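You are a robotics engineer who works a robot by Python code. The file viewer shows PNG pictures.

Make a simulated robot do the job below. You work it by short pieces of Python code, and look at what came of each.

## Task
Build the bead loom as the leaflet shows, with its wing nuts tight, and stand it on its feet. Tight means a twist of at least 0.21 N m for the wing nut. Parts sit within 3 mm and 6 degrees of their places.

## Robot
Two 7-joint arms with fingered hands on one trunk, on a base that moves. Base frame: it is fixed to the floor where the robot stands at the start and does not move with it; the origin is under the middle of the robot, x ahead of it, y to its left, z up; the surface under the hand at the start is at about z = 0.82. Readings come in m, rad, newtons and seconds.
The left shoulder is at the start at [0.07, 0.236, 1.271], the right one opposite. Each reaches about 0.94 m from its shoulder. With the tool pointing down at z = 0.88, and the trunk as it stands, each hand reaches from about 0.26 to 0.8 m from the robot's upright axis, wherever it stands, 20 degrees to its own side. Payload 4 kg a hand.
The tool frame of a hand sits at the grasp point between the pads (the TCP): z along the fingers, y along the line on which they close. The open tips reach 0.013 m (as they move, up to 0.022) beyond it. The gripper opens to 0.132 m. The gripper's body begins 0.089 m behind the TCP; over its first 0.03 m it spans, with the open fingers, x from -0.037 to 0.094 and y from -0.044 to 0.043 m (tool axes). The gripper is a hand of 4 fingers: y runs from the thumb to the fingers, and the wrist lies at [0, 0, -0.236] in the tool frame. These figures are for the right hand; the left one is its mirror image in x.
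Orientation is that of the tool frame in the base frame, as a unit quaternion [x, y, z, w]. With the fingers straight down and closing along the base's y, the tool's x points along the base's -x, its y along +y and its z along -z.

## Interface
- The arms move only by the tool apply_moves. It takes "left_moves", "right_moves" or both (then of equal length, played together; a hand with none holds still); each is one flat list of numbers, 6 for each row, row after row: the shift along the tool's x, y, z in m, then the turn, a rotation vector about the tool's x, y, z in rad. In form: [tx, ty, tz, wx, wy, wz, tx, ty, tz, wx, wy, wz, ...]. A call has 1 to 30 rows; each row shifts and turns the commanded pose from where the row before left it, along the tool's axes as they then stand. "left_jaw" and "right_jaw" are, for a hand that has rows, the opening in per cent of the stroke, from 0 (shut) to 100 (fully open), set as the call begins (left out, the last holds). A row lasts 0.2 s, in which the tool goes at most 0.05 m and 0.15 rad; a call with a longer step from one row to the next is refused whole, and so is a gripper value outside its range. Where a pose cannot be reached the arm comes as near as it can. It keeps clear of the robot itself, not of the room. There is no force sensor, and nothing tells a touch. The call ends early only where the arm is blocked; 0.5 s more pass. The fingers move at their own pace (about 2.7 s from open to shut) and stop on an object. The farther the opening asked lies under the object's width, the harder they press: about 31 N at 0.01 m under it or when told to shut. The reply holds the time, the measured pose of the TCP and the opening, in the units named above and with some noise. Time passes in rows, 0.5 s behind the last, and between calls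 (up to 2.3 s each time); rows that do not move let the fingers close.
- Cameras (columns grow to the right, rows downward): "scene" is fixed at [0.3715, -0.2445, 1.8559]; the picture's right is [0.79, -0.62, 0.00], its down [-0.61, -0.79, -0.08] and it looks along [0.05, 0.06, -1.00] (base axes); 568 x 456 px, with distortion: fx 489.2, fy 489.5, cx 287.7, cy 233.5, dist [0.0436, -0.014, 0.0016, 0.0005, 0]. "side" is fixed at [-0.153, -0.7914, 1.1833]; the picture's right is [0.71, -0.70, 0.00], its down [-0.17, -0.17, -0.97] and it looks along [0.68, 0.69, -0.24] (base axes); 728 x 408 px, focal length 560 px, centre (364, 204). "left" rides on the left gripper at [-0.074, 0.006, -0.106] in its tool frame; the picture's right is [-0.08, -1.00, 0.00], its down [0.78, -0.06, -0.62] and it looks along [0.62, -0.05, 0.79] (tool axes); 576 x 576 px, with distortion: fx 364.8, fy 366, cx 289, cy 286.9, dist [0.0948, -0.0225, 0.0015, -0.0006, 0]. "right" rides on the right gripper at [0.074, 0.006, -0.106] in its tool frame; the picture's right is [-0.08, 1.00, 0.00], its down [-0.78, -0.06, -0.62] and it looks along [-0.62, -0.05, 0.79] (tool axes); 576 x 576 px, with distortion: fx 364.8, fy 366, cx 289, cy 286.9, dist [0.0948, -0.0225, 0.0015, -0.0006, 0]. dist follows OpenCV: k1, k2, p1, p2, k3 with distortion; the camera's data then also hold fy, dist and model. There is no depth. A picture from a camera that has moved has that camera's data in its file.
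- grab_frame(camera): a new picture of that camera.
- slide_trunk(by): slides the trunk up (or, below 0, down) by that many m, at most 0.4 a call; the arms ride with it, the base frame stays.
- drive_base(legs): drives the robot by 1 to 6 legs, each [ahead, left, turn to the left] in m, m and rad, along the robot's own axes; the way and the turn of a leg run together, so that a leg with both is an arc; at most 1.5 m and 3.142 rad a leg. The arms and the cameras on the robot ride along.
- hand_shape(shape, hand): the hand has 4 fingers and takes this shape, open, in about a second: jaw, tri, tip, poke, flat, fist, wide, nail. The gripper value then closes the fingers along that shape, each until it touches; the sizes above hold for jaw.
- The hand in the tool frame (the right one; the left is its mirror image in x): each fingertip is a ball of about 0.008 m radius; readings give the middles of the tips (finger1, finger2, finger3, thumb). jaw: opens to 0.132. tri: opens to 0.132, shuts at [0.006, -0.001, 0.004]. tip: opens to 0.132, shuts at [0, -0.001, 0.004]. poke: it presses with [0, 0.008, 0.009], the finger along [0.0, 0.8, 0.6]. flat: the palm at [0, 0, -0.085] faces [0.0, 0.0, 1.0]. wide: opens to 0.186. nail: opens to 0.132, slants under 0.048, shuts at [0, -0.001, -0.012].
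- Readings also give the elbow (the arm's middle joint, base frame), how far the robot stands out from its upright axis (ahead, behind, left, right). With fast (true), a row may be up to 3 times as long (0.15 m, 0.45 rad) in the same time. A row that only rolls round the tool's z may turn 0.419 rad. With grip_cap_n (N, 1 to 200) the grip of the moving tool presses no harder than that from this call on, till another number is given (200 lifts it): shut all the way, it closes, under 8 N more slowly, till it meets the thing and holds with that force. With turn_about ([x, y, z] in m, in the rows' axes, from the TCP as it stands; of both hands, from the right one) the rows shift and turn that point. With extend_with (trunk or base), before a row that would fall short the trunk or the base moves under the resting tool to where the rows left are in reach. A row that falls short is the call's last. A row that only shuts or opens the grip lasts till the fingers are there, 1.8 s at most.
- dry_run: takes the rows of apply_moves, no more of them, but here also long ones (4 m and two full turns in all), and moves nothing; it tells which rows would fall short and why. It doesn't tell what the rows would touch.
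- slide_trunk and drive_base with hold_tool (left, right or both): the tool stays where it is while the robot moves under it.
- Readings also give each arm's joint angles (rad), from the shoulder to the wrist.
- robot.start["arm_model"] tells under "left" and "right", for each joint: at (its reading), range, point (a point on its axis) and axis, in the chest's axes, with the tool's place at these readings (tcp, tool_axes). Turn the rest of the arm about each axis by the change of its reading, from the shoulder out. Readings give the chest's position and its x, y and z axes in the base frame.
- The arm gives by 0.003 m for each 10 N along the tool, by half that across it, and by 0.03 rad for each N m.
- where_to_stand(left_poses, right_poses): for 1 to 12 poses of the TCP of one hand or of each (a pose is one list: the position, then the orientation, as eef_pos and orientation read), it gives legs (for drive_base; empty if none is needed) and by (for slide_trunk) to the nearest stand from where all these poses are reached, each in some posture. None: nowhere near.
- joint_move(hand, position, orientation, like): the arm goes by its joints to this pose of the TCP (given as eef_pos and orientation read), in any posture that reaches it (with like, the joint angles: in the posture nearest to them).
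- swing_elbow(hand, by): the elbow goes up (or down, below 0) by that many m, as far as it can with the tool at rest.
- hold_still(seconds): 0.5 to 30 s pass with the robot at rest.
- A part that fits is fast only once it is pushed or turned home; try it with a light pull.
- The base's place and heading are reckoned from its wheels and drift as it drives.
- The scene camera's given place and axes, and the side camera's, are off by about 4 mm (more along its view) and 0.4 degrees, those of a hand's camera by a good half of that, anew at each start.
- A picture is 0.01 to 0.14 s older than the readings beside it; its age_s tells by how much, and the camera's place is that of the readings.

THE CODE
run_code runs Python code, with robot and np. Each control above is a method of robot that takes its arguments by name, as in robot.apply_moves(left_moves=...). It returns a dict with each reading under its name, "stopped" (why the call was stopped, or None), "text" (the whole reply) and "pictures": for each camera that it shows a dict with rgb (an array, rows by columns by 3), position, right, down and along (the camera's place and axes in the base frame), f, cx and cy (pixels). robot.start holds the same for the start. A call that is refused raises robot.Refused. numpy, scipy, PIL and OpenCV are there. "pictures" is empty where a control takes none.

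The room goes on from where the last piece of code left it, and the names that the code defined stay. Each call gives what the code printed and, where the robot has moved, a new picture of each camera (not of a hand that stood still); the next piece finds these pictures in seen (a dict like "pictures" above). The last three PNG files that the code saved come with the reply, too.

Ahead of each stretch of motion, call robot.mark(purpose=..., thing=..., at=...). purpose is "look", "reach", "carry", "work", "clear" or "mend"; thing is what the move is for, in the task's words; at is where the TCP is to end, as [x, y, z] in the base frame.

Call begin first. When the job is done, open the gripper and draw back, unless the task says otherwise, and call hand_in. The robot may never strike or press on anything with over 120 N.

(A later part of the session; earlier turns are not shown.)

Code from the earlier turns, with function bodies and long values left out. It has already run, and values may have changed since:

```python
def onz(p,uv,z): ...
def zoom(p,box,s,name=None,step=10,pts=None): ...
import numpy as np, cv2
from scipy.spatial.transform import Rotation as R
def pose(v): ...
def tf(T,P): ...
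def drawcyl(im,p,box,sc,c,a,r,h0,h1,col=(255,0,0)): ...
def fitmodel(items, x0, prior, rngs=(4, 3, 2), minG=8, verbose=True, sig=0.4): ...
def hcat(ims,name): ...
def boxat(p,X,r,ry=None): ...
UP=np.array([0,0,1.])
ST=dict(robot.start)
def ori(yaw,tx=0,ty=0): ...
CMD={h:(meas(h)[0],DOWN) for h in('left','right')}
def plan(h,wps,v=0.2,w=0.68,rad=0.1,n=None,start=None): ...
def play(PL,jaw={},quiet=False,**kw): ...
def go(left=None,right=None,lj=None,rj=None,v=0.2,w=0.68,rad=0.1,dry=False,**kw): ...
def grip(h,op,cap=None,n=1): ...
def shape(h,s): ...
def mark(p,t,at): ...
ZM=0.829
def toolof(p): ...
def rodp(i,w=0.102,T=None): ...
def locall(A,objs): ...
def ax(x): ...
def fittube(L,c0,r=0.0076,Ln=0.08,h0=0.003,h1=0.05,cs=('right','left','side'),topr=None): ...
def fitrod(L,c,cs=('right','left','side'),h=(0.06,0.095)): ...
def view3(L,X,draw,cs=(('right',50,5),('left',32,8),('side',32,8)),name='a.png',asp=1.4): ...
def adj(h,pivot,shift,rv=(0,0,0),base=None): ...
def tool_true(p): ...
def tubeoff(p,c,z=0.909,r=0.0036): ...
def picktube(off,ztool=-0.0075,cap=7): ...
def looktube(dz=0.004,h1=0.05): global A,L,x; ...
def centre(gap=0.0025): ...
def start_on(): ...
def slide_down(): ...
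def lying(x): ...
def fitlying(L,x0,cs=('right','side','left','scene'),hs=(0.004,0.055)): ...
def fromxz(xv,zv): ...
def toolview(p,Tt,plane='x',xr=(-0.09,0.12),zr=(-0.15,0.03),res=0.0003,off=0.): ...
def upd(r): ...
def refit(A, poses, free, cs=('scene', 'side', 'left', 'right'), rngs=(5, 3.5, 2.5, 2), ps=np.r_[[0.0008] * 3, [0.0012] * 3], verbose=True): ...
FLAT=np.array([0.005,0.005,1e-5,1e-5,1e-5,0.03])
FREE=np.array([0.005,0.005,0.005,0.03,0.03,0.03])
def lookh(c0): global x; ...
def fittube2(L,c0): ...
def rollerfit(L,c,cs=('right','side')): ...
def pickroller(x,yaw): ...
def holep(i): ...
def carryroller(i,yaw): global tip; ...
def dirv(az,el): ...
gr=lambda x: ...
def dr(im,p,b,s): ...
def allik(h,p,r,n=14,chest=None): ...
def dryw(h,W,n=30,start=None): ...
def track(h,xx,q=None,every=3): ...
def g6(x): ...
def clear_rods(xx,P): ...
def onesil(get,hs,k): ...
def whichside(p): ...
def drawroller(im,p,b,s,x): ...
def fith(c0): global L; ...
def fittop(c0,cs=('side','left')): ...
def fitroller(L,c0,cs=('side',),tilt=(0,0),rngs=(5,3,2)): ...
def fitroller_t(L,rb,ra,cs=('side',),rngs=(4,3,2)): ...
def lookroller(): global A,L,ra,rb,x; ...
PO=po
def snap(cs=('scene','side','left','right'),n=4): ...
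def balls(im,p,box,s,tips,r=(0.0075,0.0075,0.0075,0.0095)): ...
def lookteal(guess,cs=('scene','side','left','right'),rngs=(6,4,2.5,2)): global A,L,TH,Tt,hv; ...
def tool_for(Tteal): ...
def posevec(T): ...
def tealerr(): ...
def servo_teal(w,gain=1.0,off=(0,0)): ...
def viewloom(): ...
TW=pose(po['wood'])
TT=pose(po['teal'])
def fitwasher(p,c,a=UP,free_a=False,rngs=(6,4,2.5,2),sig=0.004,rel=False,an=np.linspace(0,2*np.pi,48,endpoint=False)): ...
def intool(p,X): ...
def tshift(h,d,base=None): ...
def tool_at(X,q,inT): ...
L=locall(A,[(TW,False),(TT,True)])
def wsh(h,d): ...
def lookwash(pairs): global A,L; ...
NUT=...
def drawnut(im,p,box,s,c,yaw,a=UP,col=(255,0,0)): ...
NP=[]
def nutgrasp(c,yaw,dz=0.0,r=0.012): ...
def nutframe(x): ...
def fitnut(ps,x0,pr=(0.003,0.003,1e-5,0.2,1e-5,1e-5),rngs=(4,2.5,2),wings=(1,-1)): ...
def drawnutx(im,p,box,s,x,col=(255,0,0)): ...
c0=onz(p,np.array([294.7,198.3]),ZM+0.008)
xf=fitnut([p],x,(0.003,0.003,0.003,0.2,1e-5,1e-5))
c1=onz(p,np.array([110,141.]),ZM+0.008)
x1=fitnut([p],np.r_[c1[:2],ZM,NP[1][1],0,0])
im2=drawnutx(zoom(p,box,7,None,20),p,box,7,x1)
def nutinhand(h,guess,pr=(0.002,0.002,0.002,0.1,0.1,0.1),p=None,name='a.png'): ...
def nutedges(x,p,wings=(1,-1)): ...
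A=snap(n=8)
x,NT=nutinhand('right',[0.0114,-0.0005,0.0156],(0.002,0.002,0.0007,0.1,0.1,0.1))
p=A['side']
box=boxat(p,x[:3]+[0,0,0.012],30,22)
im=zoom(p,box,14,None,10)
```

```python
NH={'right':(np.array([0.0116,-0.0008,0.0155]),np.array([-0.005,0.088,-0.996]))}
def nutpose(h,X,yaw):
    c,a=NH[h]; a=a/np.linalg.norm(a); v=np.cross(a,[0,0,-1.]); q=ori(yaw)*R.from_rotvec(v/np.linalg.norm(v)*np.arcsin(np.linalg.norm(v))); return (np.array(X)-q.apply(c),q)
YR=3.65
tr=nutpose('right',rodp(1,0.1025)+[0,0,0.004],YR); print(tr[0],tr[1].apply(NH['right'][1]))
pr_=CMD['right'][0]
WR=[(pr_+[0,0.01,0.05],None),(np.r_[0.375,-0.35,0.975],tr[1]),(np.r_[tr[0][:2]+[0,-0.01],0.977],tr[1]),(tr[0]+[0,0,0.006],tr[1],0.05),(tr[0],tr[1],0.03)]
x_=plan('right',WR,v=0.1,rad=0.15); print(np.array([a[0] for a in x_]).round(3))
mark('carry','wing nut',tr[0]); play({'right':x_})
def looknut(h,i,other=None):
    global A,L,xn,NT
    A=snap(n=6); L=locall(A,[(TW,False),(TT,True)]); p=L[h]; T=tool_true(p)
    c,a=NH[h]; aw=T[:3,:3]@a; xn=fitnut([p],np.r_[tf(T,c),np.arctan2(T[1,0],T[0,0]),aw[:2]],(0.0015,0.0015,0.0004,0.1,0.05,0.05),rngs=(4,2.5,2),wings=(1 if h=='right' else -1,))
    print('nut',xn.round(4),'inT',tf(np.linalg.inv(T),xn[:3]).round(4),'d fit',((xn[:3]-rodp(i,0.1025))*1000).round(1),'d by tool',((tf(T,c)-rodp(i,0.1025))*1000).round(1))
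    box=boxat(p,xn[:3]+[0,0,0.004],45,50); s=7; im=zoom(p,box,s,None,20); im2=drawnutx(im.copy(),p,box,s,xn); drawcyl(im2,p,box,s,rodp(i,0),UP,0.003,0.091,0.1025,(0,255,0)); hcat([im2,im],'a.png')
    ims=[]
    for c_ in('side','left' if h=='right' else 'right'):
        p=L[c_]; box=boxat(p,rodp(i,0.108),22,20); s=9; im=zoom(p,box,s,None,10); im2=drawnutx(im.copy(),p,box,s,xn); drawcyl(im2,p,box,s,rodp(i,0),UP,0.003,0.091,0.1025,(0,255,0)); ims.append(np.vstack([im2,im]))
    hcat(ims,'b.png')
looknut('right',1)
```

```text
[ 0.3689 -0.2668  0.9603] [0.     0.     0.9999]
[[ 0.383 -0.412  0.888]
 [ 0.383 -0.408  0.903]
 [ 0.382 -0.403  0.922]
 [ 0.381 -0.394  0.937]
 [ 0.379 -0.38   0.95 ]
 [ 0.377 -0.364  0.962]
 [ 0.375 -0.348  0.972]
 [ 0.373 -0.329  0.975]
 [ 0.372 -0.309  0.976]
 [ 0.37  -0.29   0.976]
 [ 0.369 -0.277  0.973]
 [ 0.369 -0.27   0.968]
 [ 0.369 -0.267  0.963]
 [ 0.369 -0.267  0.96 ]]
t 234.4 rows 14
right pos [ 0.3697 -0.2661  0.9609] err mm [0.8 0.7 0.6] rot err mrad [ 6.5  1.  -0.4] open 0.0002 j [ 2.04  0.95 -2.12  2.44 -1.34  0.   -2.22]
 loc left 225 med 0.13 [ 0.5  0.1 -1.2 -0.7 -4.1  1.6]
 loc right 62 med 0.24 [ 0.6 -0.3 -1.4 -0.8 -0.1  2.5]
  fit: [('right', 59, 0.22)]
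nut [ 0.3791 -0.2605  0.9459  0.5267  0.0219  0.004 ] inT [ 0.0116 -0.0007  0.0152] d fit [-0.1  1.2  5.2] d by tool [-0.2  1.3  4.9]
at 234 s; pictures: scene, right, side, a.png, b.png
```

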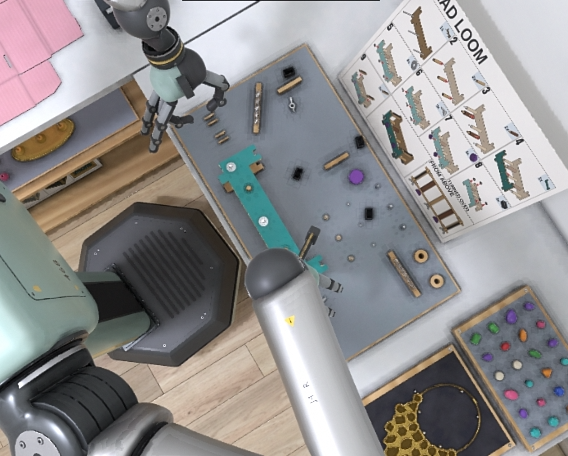

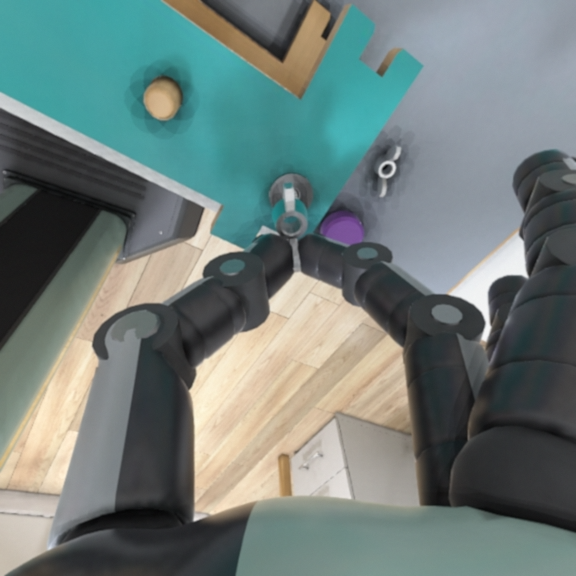

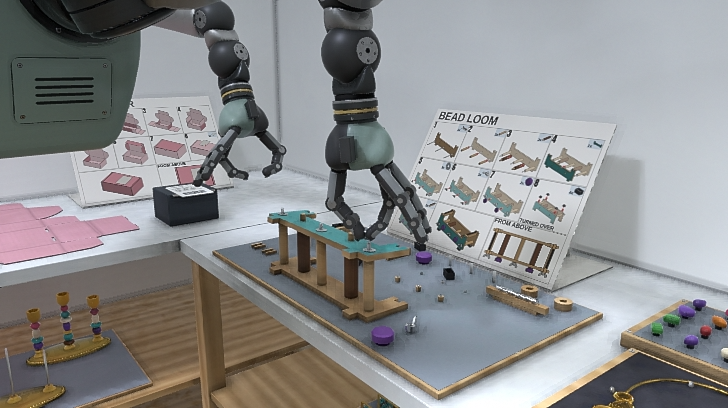

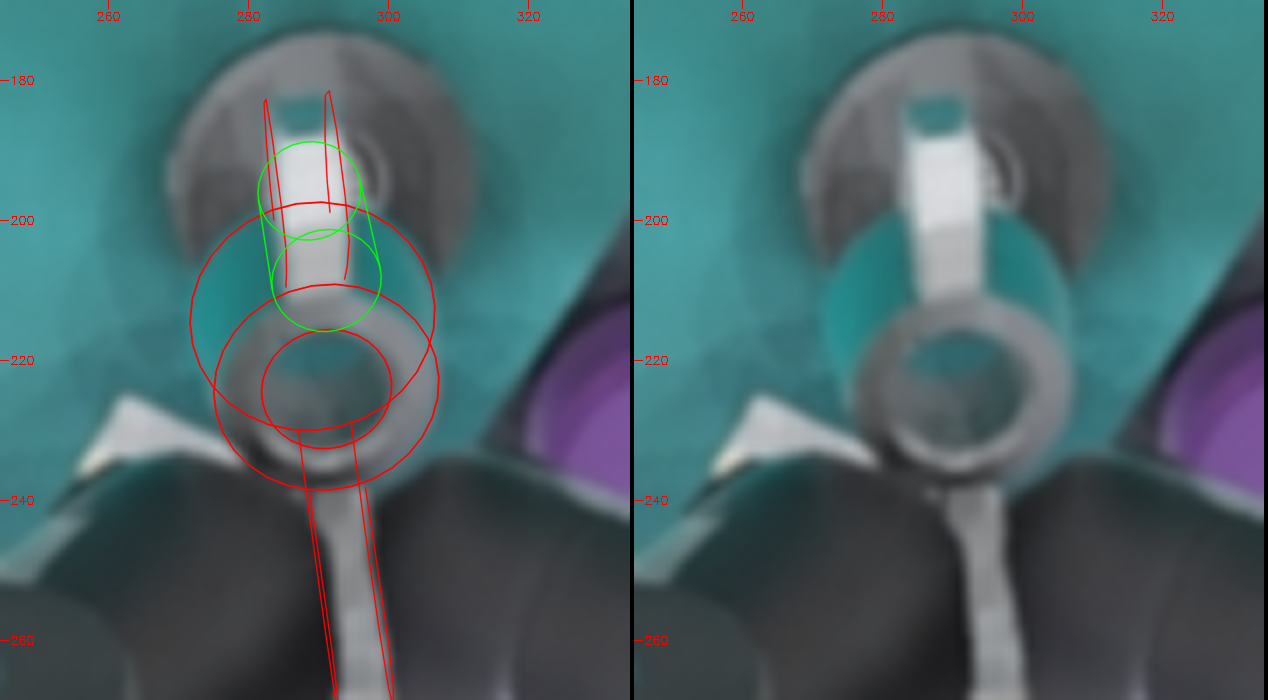

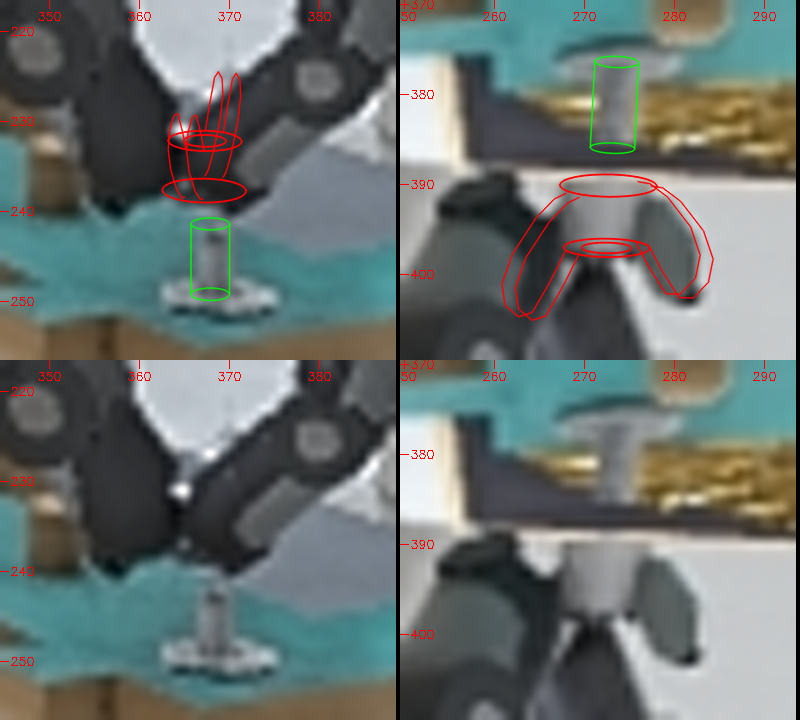

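```python
go(right=[wsh('right',[1.1,-1.3,-3.8])],v=0.02,rad=0.05)
looknut('right',1)
```

```text
t 235.1 rows 2
right pos [ 0.3694 -0.2671  0.9569] err mm [-0.6  1.   0.4] rot err mrad [ 6.5  1.  -0.4] open 0.0002 j [ 2.03  0.95 -2.12  2.43 -1.33 -0.01 -2.23]
 loc left 224 med 0.14 [ 0.4 -0.  -1.2 -0.7 -4.   1.5]
 loc right 70 med 0.24 [ 0.9 -0.5 -0.9 -0.3  0.4  2.2]
  fit: [('right', 60, 0.24)]
nut [ 0.38   -0.2613  0.9424  0.5257  0.0146  0.0004] inT [ 0.0117 -0.0007  0.0152] d fit [0.8 0.4 1.7] d by tool [0.7 0.4 1.3]
at 235 s; pictures: scene, right, side, a.png, b.png
```

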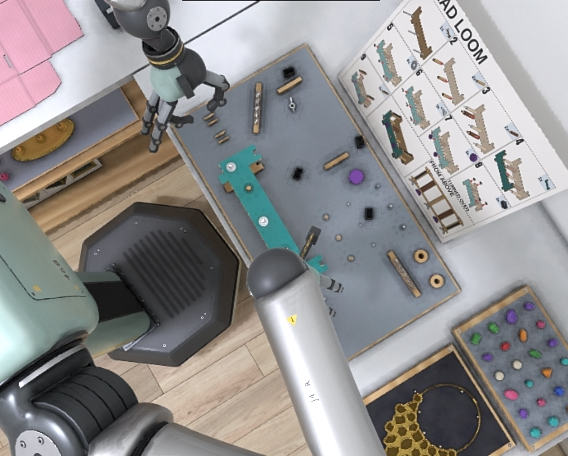

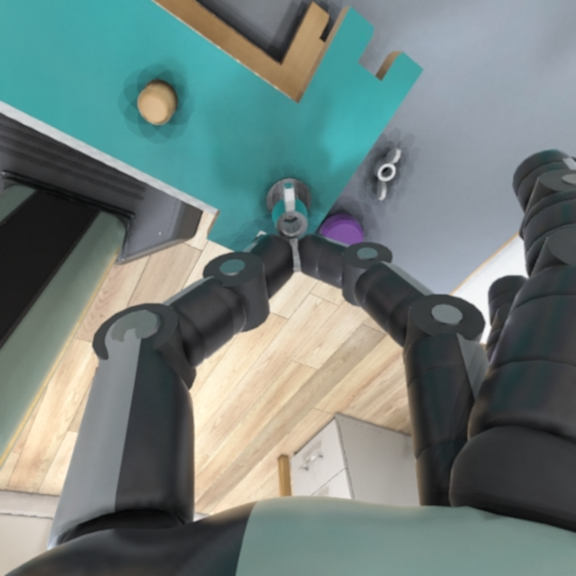

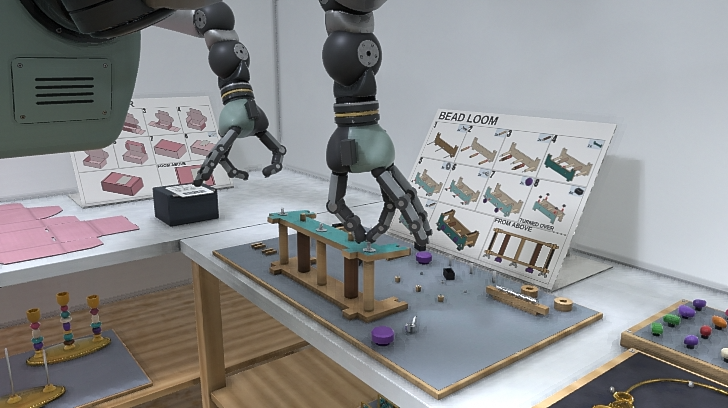

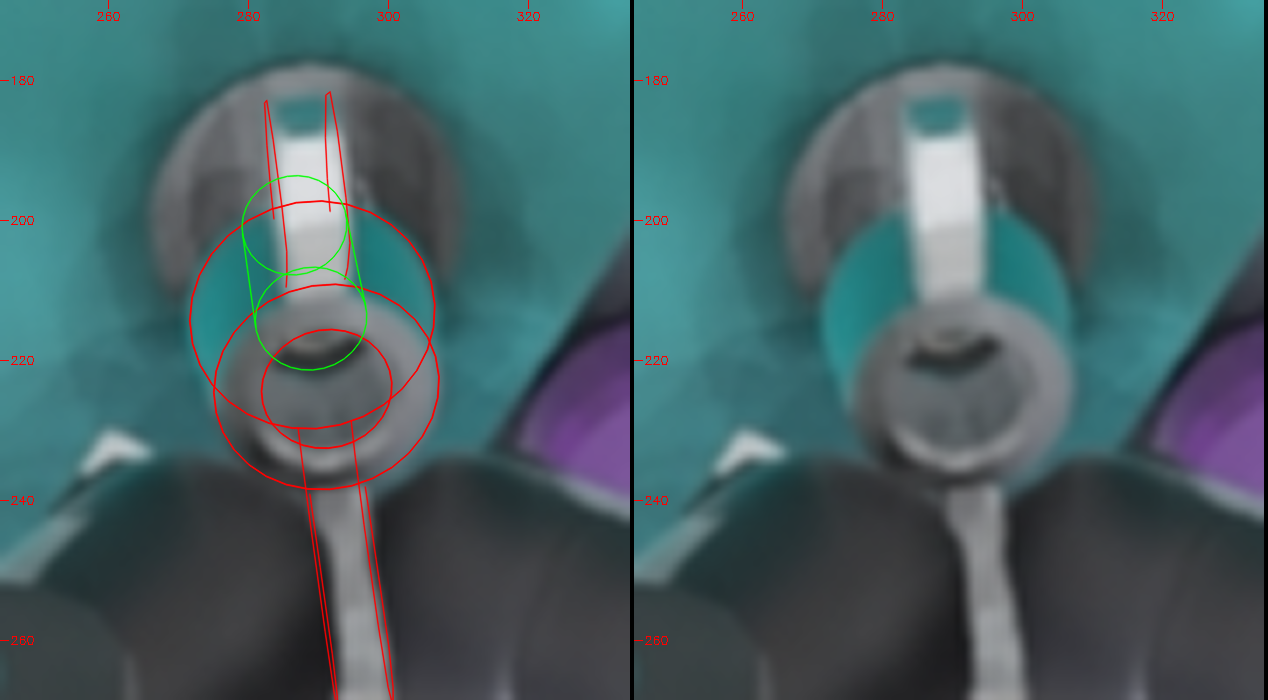

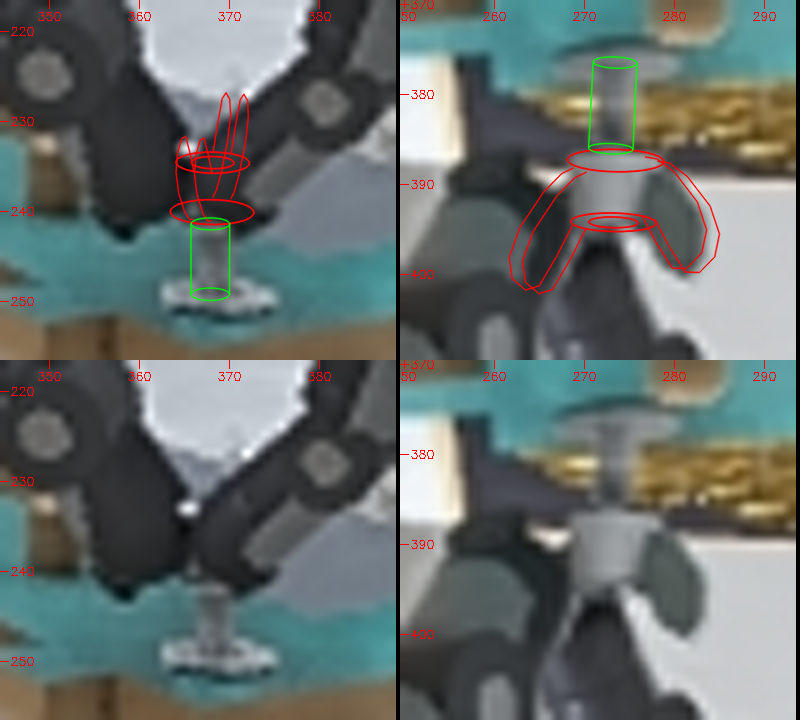

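```python
go(right=[wsh('right',[0,-0.4,-3.2])],v=0.01,rad=0.05)
looknut('right',1)
```

```text
t 235.9 rows 3
right pos [ 0.3693 -0.2656  0.9533] err mm [-0.7  2.9  0. ] rot err mrad [ 6.5  1.  -0.4] open 0.0002 j [ 2.02  0.95 -2.12  2.43 -1.33 -0.02 -2.23]
 loc left 225 med 0.13 [ 0.5  0.1 -1.2 -0.5 -4.1  1.6]
 loc right 67 med 0.19 [ 0.7 -1.6 -1.  -0.5  0.4  2.8]
  fit: [('right', 59, 0.29)]
nut [ 0.3798 -0.2613  0.9384  0.529  -0.0239 -0.0214] inT [ 0.0118 -0.0007  0.0155] d fit [ 0.6  0.4 -2.3] d by tool [ 0.4  0.3 -2.3]
at 236 s; pictures: scene, right, side, a.png, b.png
```

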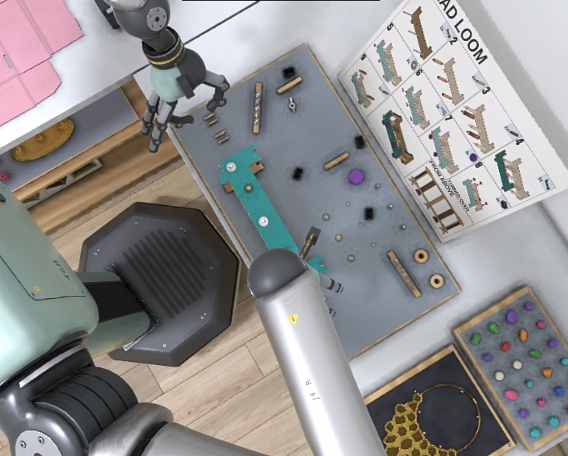

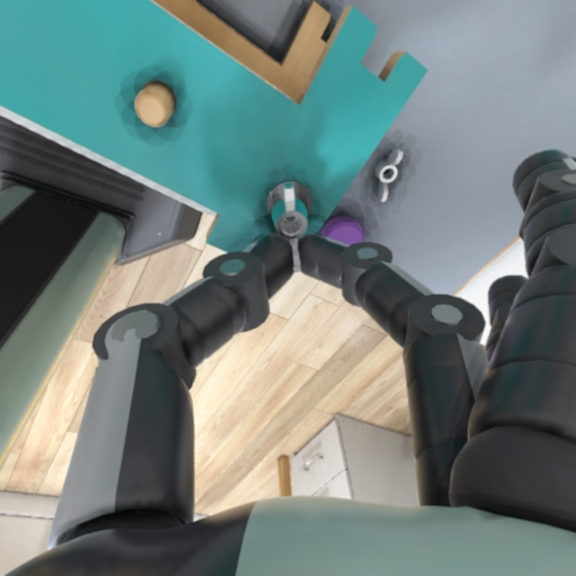

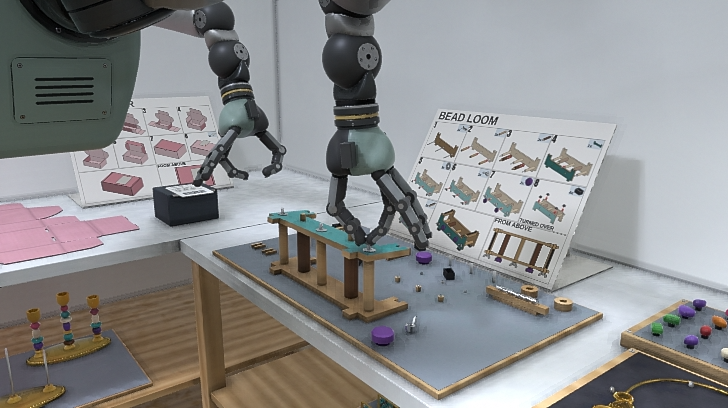

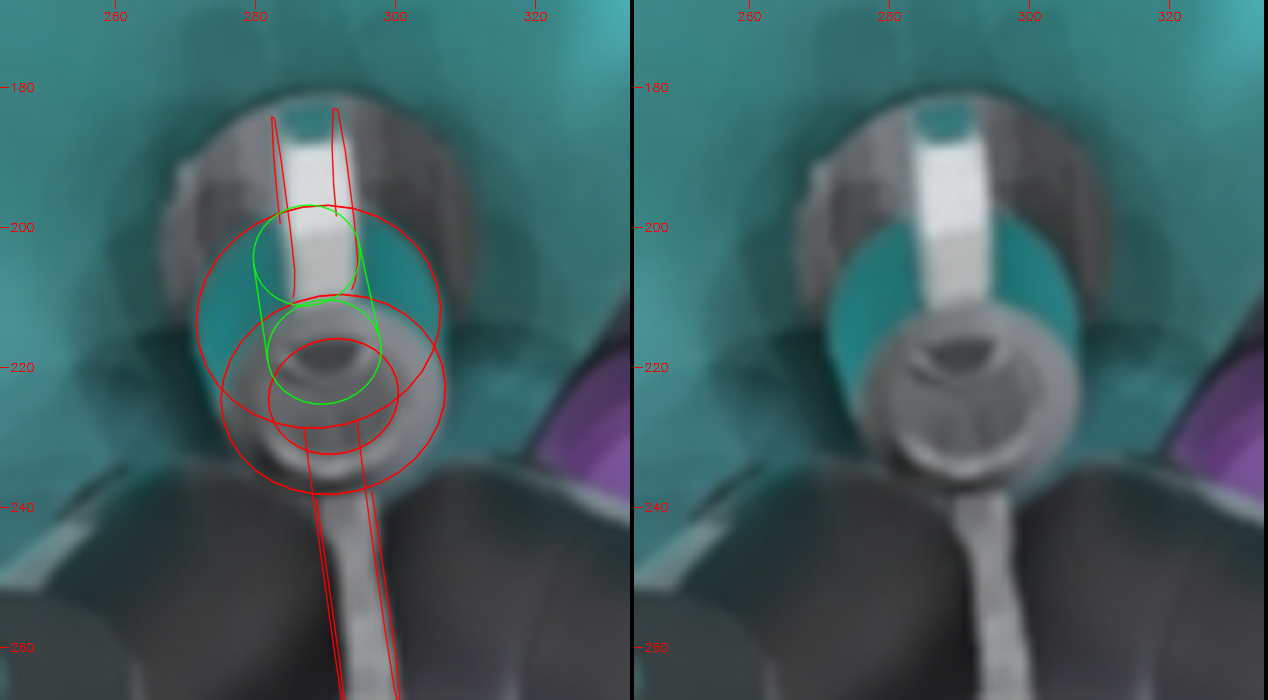

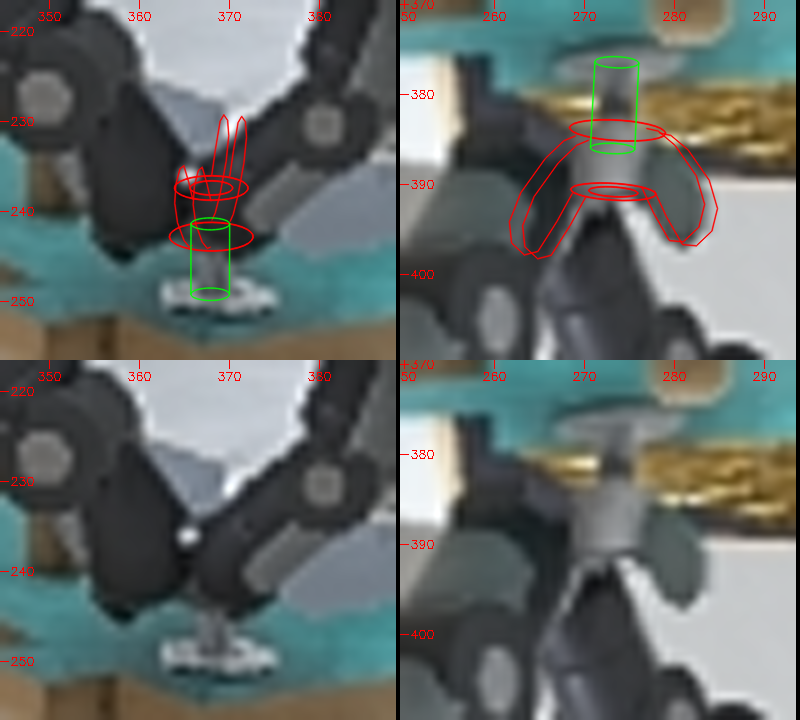

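```python
mark('work','wing nut',CMD['right'][0]-[0,0,0.002])
go(right=[wsh('right',[0,0,-2.0])],v=0.01,rad=0.05)
looknut('right',1); print(np.array(ST['right_fingertips']))
```

```text
t 236.6 rows 2
right pos [ 0.3679 -0.2675  0.9508] err mm [-2.1  1.  -0.5] rot err mrad [ 6.5  1.  -0.4] open 0.0002 j [ 2.01  0.95 -2.13  2.43 -1.33 -0.03 -2.24]
 loc left 225 med 0.13 [ 0.5  0.1 -1.2 -0.7 -4.1  1.5]
 loc right 64 med 0.22 [ 1.1 -0.5  0.3  0.6  0.9  3.5]
  fit: [('right', 60, 0.23)]
nut [ 0.3794 -0.2621  0.9364  0.5296 -0.0103 -0.0131] inT [ 0.0117 -0.0008  0.0154] d fit [ 0.2 -0.4 -4.4] d by tool [ 0.  -0.4 -4.5]
[[ 0.0233  0.078   0.0039]
 [ 0.0004  0.0071  0.0048]
 [-0.0227  0.082   0.0016]
 [-0.0001 -0.0089  0.0028]]
at 237 s; pictures: scene, side, a.png, b.png
```

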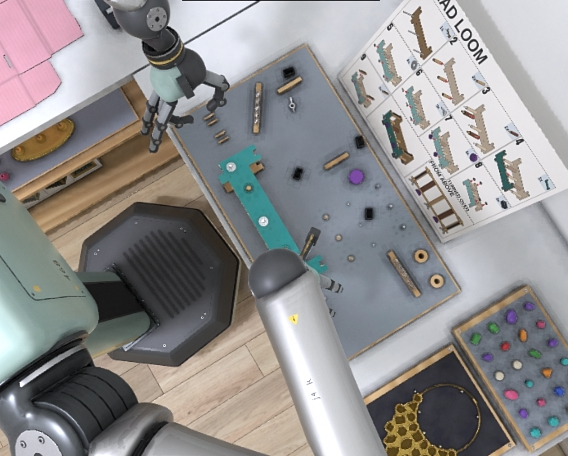

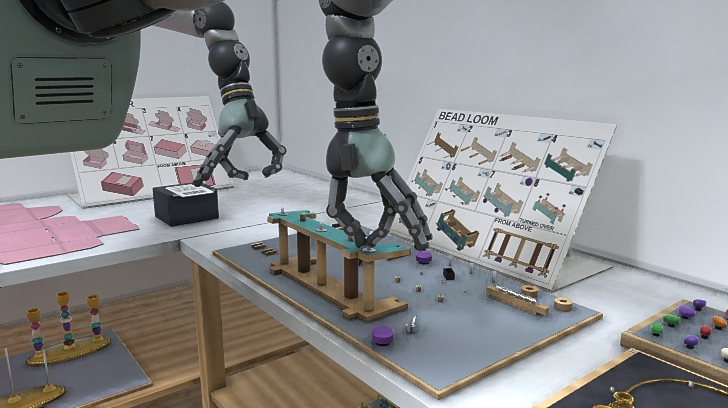

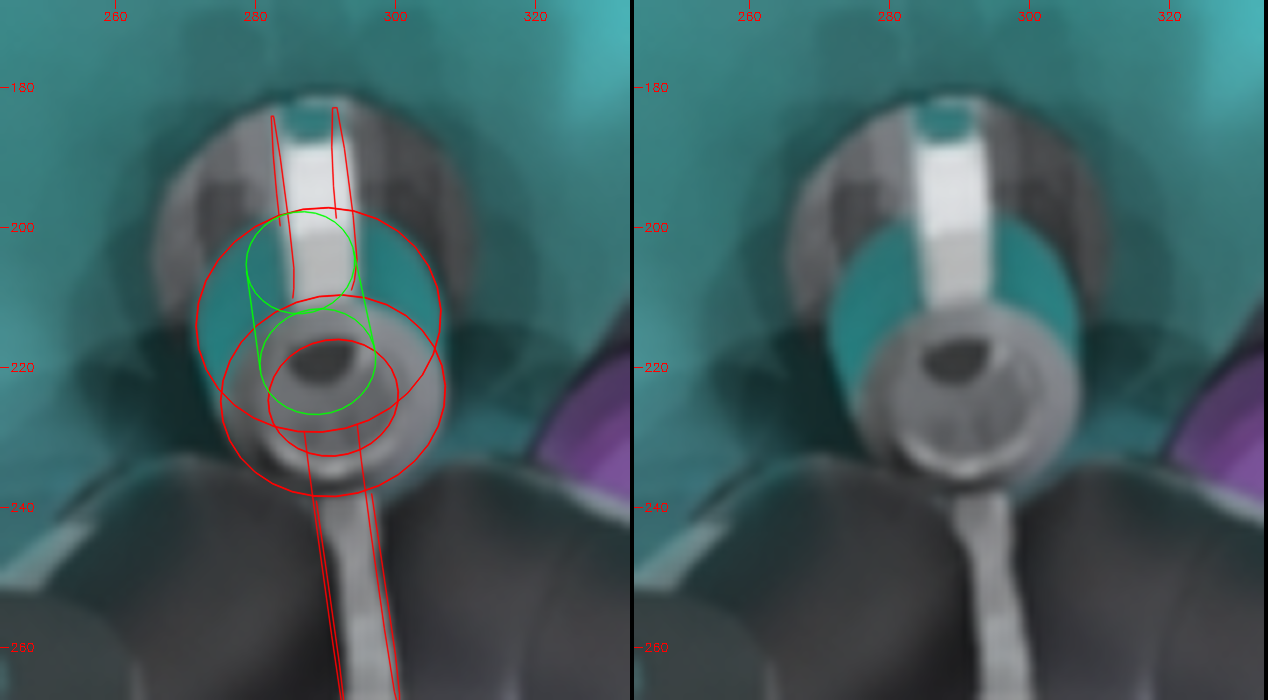

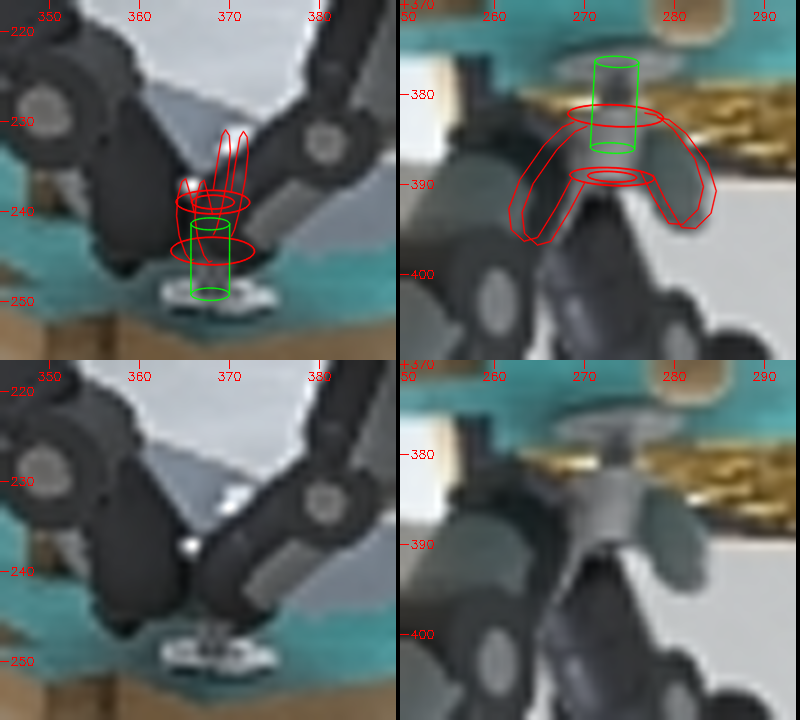

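```python
go(right=[wsh('right',[0.2,0.2,-3.0])],v=0.01,rad=0.05)
looknut('right',1); print(np.array(ST['right_fingertips']))
```

```text
t 237.7 rows 3
right pos [ 0.3697 -0.2668  0.9474] err mm [-0.5  1.5 -0.9] rot err mrad [ 6.5  1.  -0.4] open 0.0002 j [ 2.    0.94 -2.13  2.42 -1.32 -0.04 -2.24]
 loc left 224 med 0.13 [ 0.7  0.5 -1.2  0.8 -5.6  2.6]
 loc right 60 med 0.20 [-0.3 -1.2 -0.8 -0.1 -0.9  2.4]
  fit: [('right', 60, 0.17)]
nut [ 0.3797 -0.2619  0.9328  0.5274 -0.0104 -0.008 ] inT [ 0.0118 -0.0007  0.0154] d fit [ 0.4 -0.2 -8. ] d by tool [ 0.2 -0.2 -8.1]
[[ 0.0233  0.078   0.0039]
 [ 0.0004  0.0071  0.0048]
 [-0.0227  0.082   0.0016]
 [-0.0001 -0.0089  0.0028]]
at 238 s; pictures: scene, right, side, a.png, b.png
```

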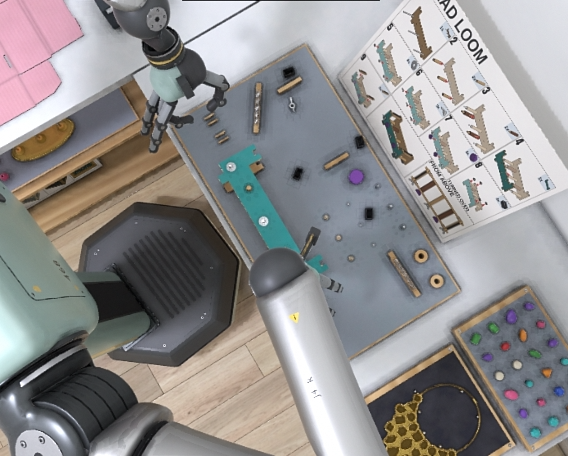

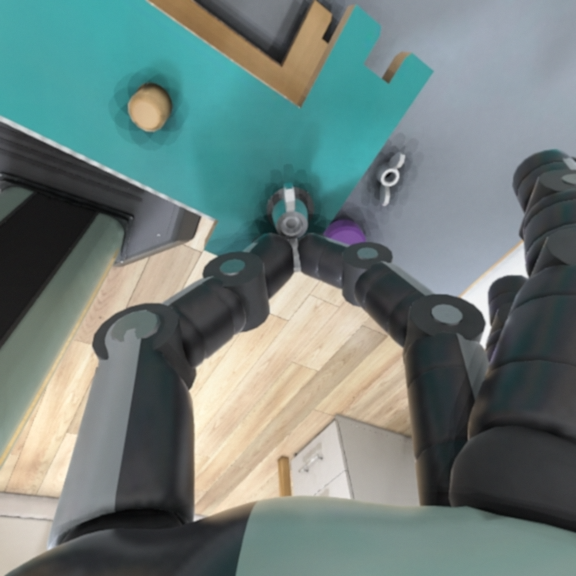

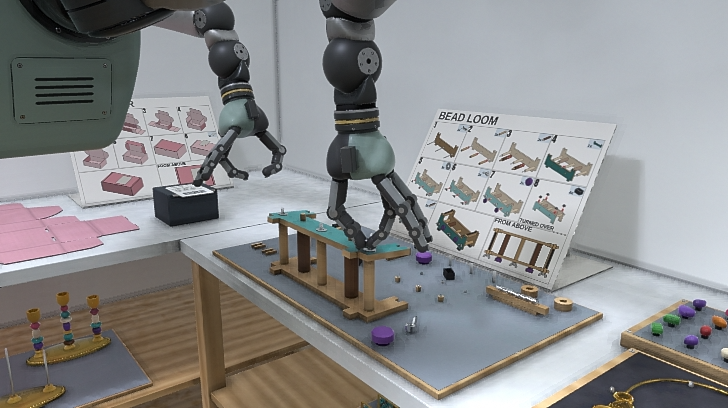

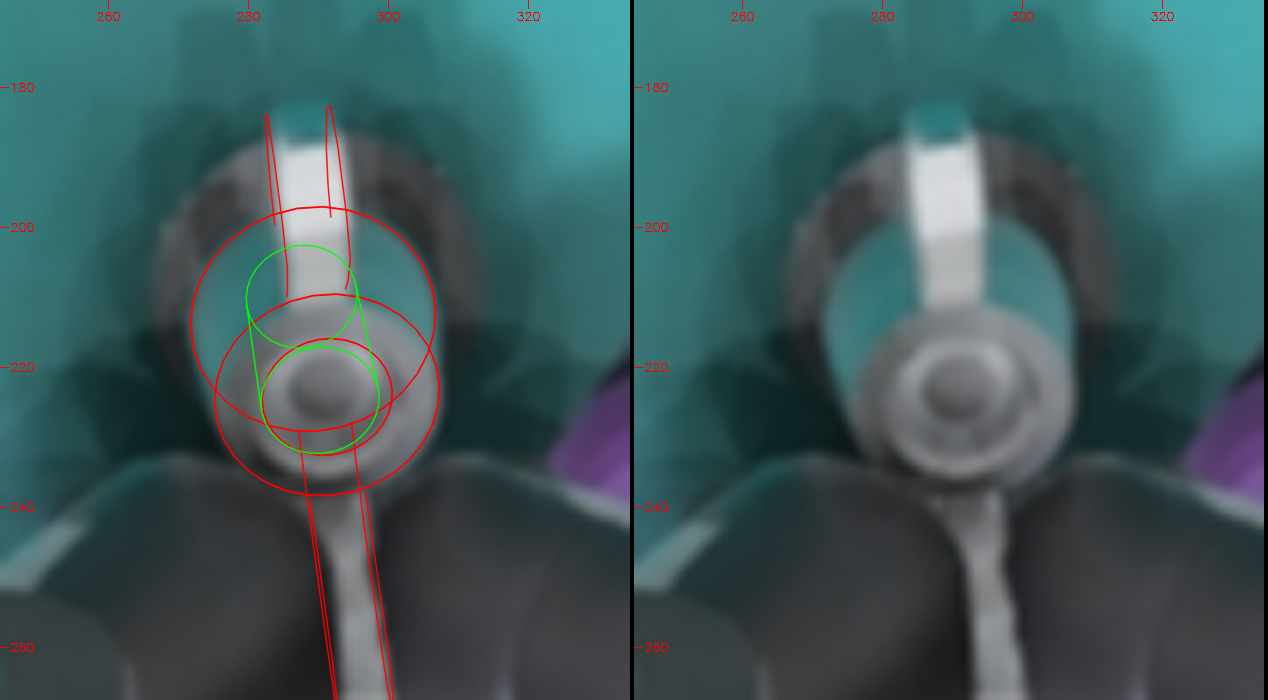

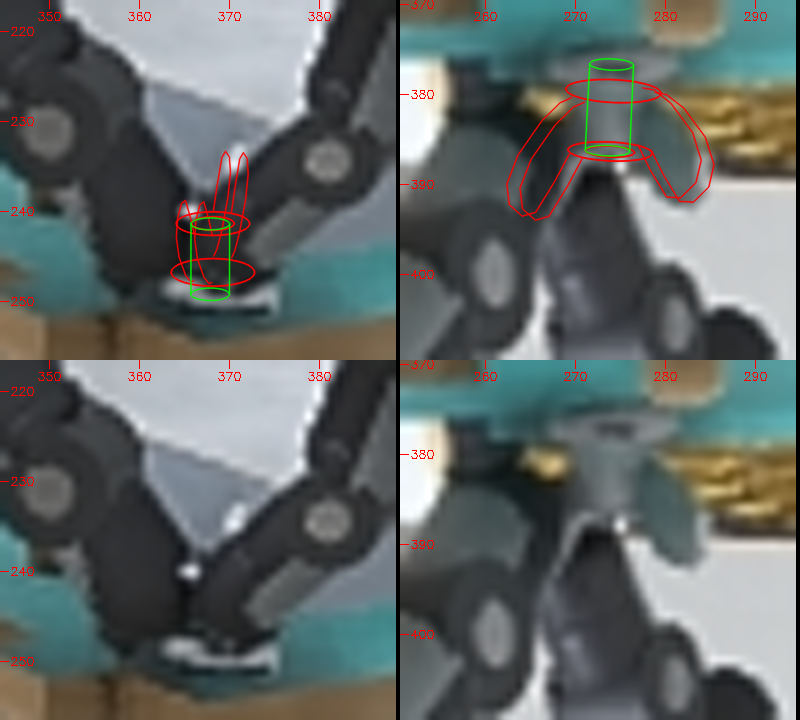

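```python
go(right=[wsh('right',[0,0,-2.0])],v=0.01,rad=0.05)
looknut('right',1); print(np.array(ST['right_fingertips']))
```

```text
t 238.4 rows 2
right pos [ 0.3694 -0.2662  0.9477] err mm [-0.8  2.1  1.4] rot err mrad [ 6.5  1.  -0.4] open 0.0005 j [ 2.01  0.94 -2.15  2.42 -1.31 -0.04 -2.24]
 loc left 224 med 0.14 [ 1.   0.1 -1.2 -0.9 -7.   3.2]
 loc right 58 med 0.27 [ 0.3 -0.4  1.2 -1.2 -1.   3.9]
  fit: [('right', 60, 0.29)]
nut [ 0.3794 -0.2622  0.9318  0.5233 -0.0247 -0.0137] inT [ 0.0114 -0.0005  0.0154] d fit [ 0.2 -0.4 -8.9] d by tool [ 0.2 -0.1 -9. ]
[[ 0.0233  0.078   0.0039]
 [ 0.0004  0.0071  0.0048]
 [-0.0227  0.082   0.0016]
 [ 0.0001 -0.0082  0.0033]]
at 238 s; pictures: scene, side, a.png, b.png
```

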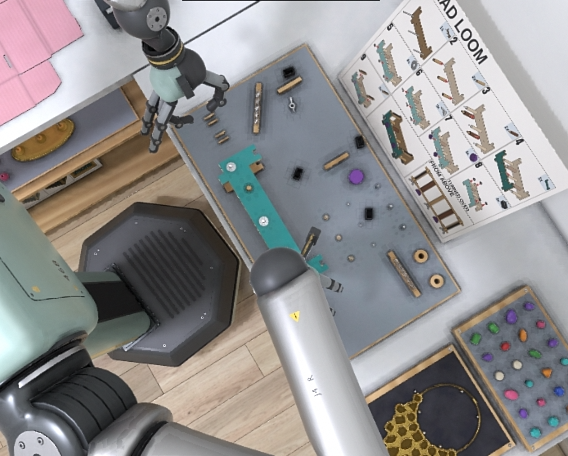

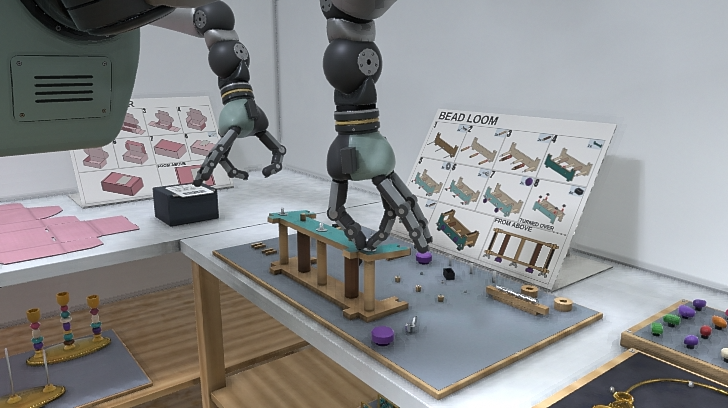

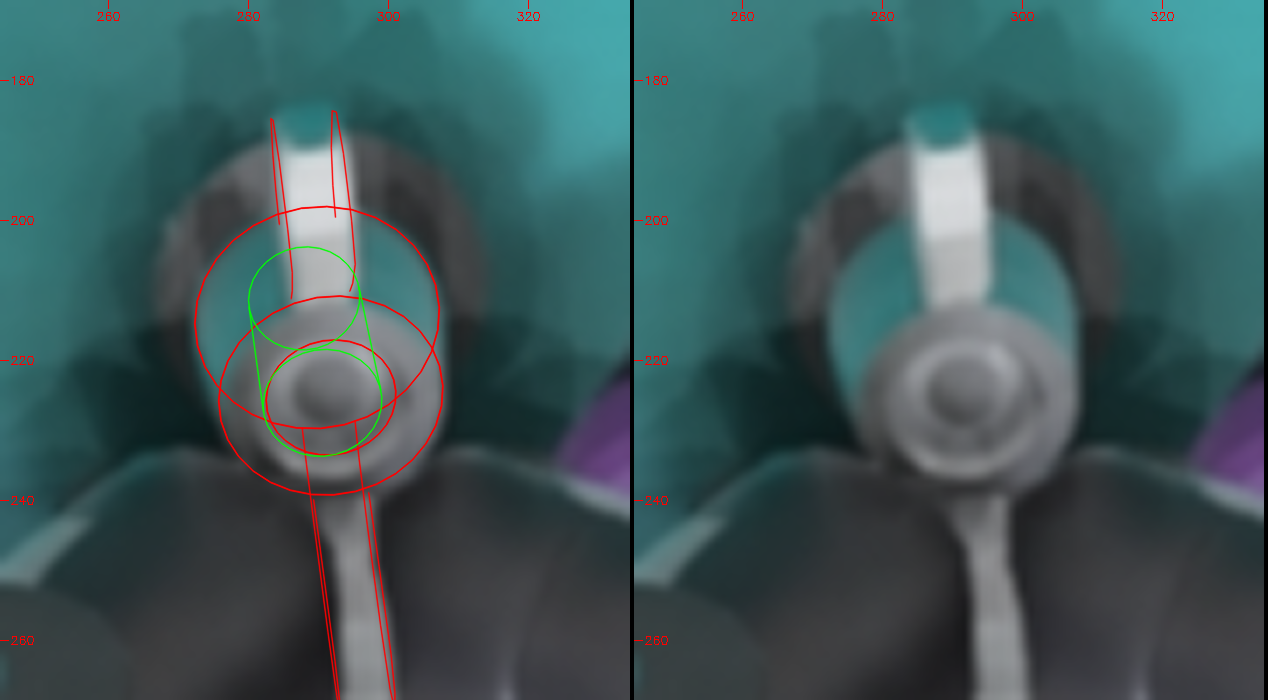

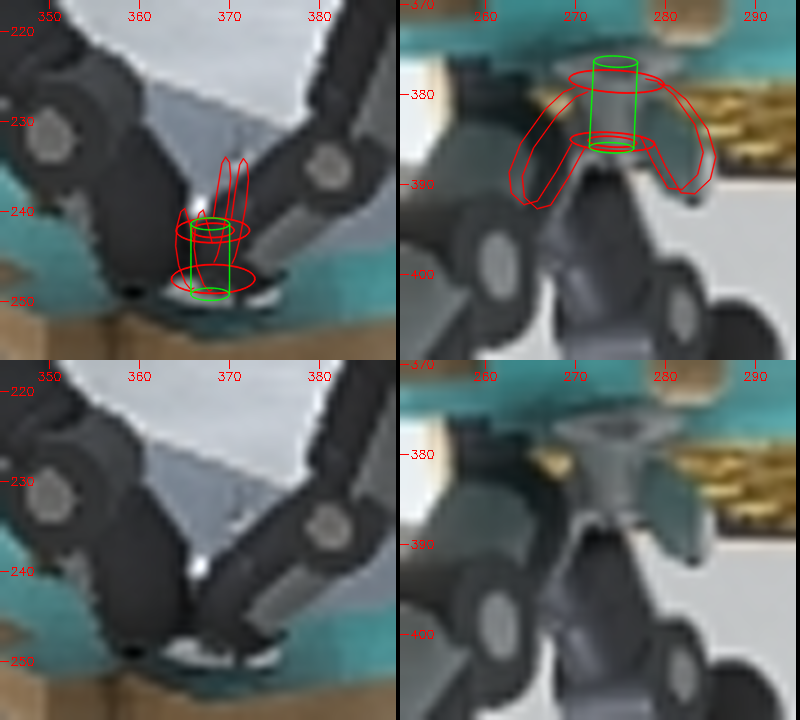

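```python
def turnrows(h,piv,ang,dz=0.,step=0.3,base=None,ease=True):
    # clockwise (seen from above) for ang>0, about the upright line through piv
    n=max(1,int(np.ceil(abs(ang)/step))); f=np.arange(1,n+1)/n
    if ease and n>=4:
        w=np.ones(n+1); w[0]=w[-1]=0.5; f=np.cumsum(w)/w.sum()
    return [adj(h,piv,[0,0,dz*k],[0,0,-ang*k],base) for k in f]
def nutpiv(h): p,q=CMD[h]; return p+q.apply(NH[h][0])
mark('work','wing nut',CMD['right'][0])
play({'right':turnrows('right',nutpiv('right'),0.58,0.0005,0.145,ease=False)})
def loomnow(cs=('scene','side','left','right'),n=4):
    global A,L
    A=snap(n=n); L,po=refit(A,{'wood':(PO['wood'],False),'teal':(PO['teal'],True)},{'wood':FLAT,'teal':FREE*[0.5,0.5,0.3,0.5,0.1,0.5]},cs=cs,rngs=(5,3,2))
    PO.update(po); globals().update(TW=pose(po['wood']),TT=pose(po['teal']))
print(FLAT,FREE); loomnow(); looknut('right',1)
```

```text
t 239.7 rows 4
right pos [ 0.3689 -0.2618  0.9472] err mm [-0.2  0.   0.4] rot err mrad [1.9 1.8 1.4] open 0.0005 j [ 1.99  0.9  -2.13  2.38 -1.32  0.02 -1.66]
[0.005 0.005 0.    0.    0.    0.03 ] [0.005 0.005 0.005 0.03  0.03  0.03 ]
  [('scene', 'wood', 2, 0.15), ('scene', 'teal', 104, 0.1), ('side', 'wood', 104, 0.07), ('side', 'teal', 75, 0.09), ('left', 'wood', 77, 0.09), ('left', 'teal', 147, 0.09), ('right', 'wood', 23, 0.11), ('right', 'teal', 65, 0.13)]
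   wood [ 0.3776 -0.1391  0.8382  0.0001  0.0001 -1.689 ] moved [ 0.7 -0.7 -0.  -0.   0.   9.4]
   teal [ 0.3785 -0.1393  0.9293 -0.0844 -0.0011 -1.6894] moved [  0.6  -0.9   1.  -34.3  -1.1   9.1]
 loc left 224 med 0.09 [-0.9  0.3 -0.8 -0.3 -0.5  0.6]
 loc right 87 med 0.25 [ -0.9  -2.5  -0.9 -11.5   3.4   0.5]
  fit: [('right', 60, 0.21)]
nut [ 0.381  -0.2626  0.9325  0.0016  0.0337 -0.0033] inT [ 0.0116 -0.0011  0.0152] d fit [-0.  -0.3 -8.2] d by tool [-0.1 -0.6 -8.5]
at 240 s; pictures: scene, right, side, a.png, b.png
```

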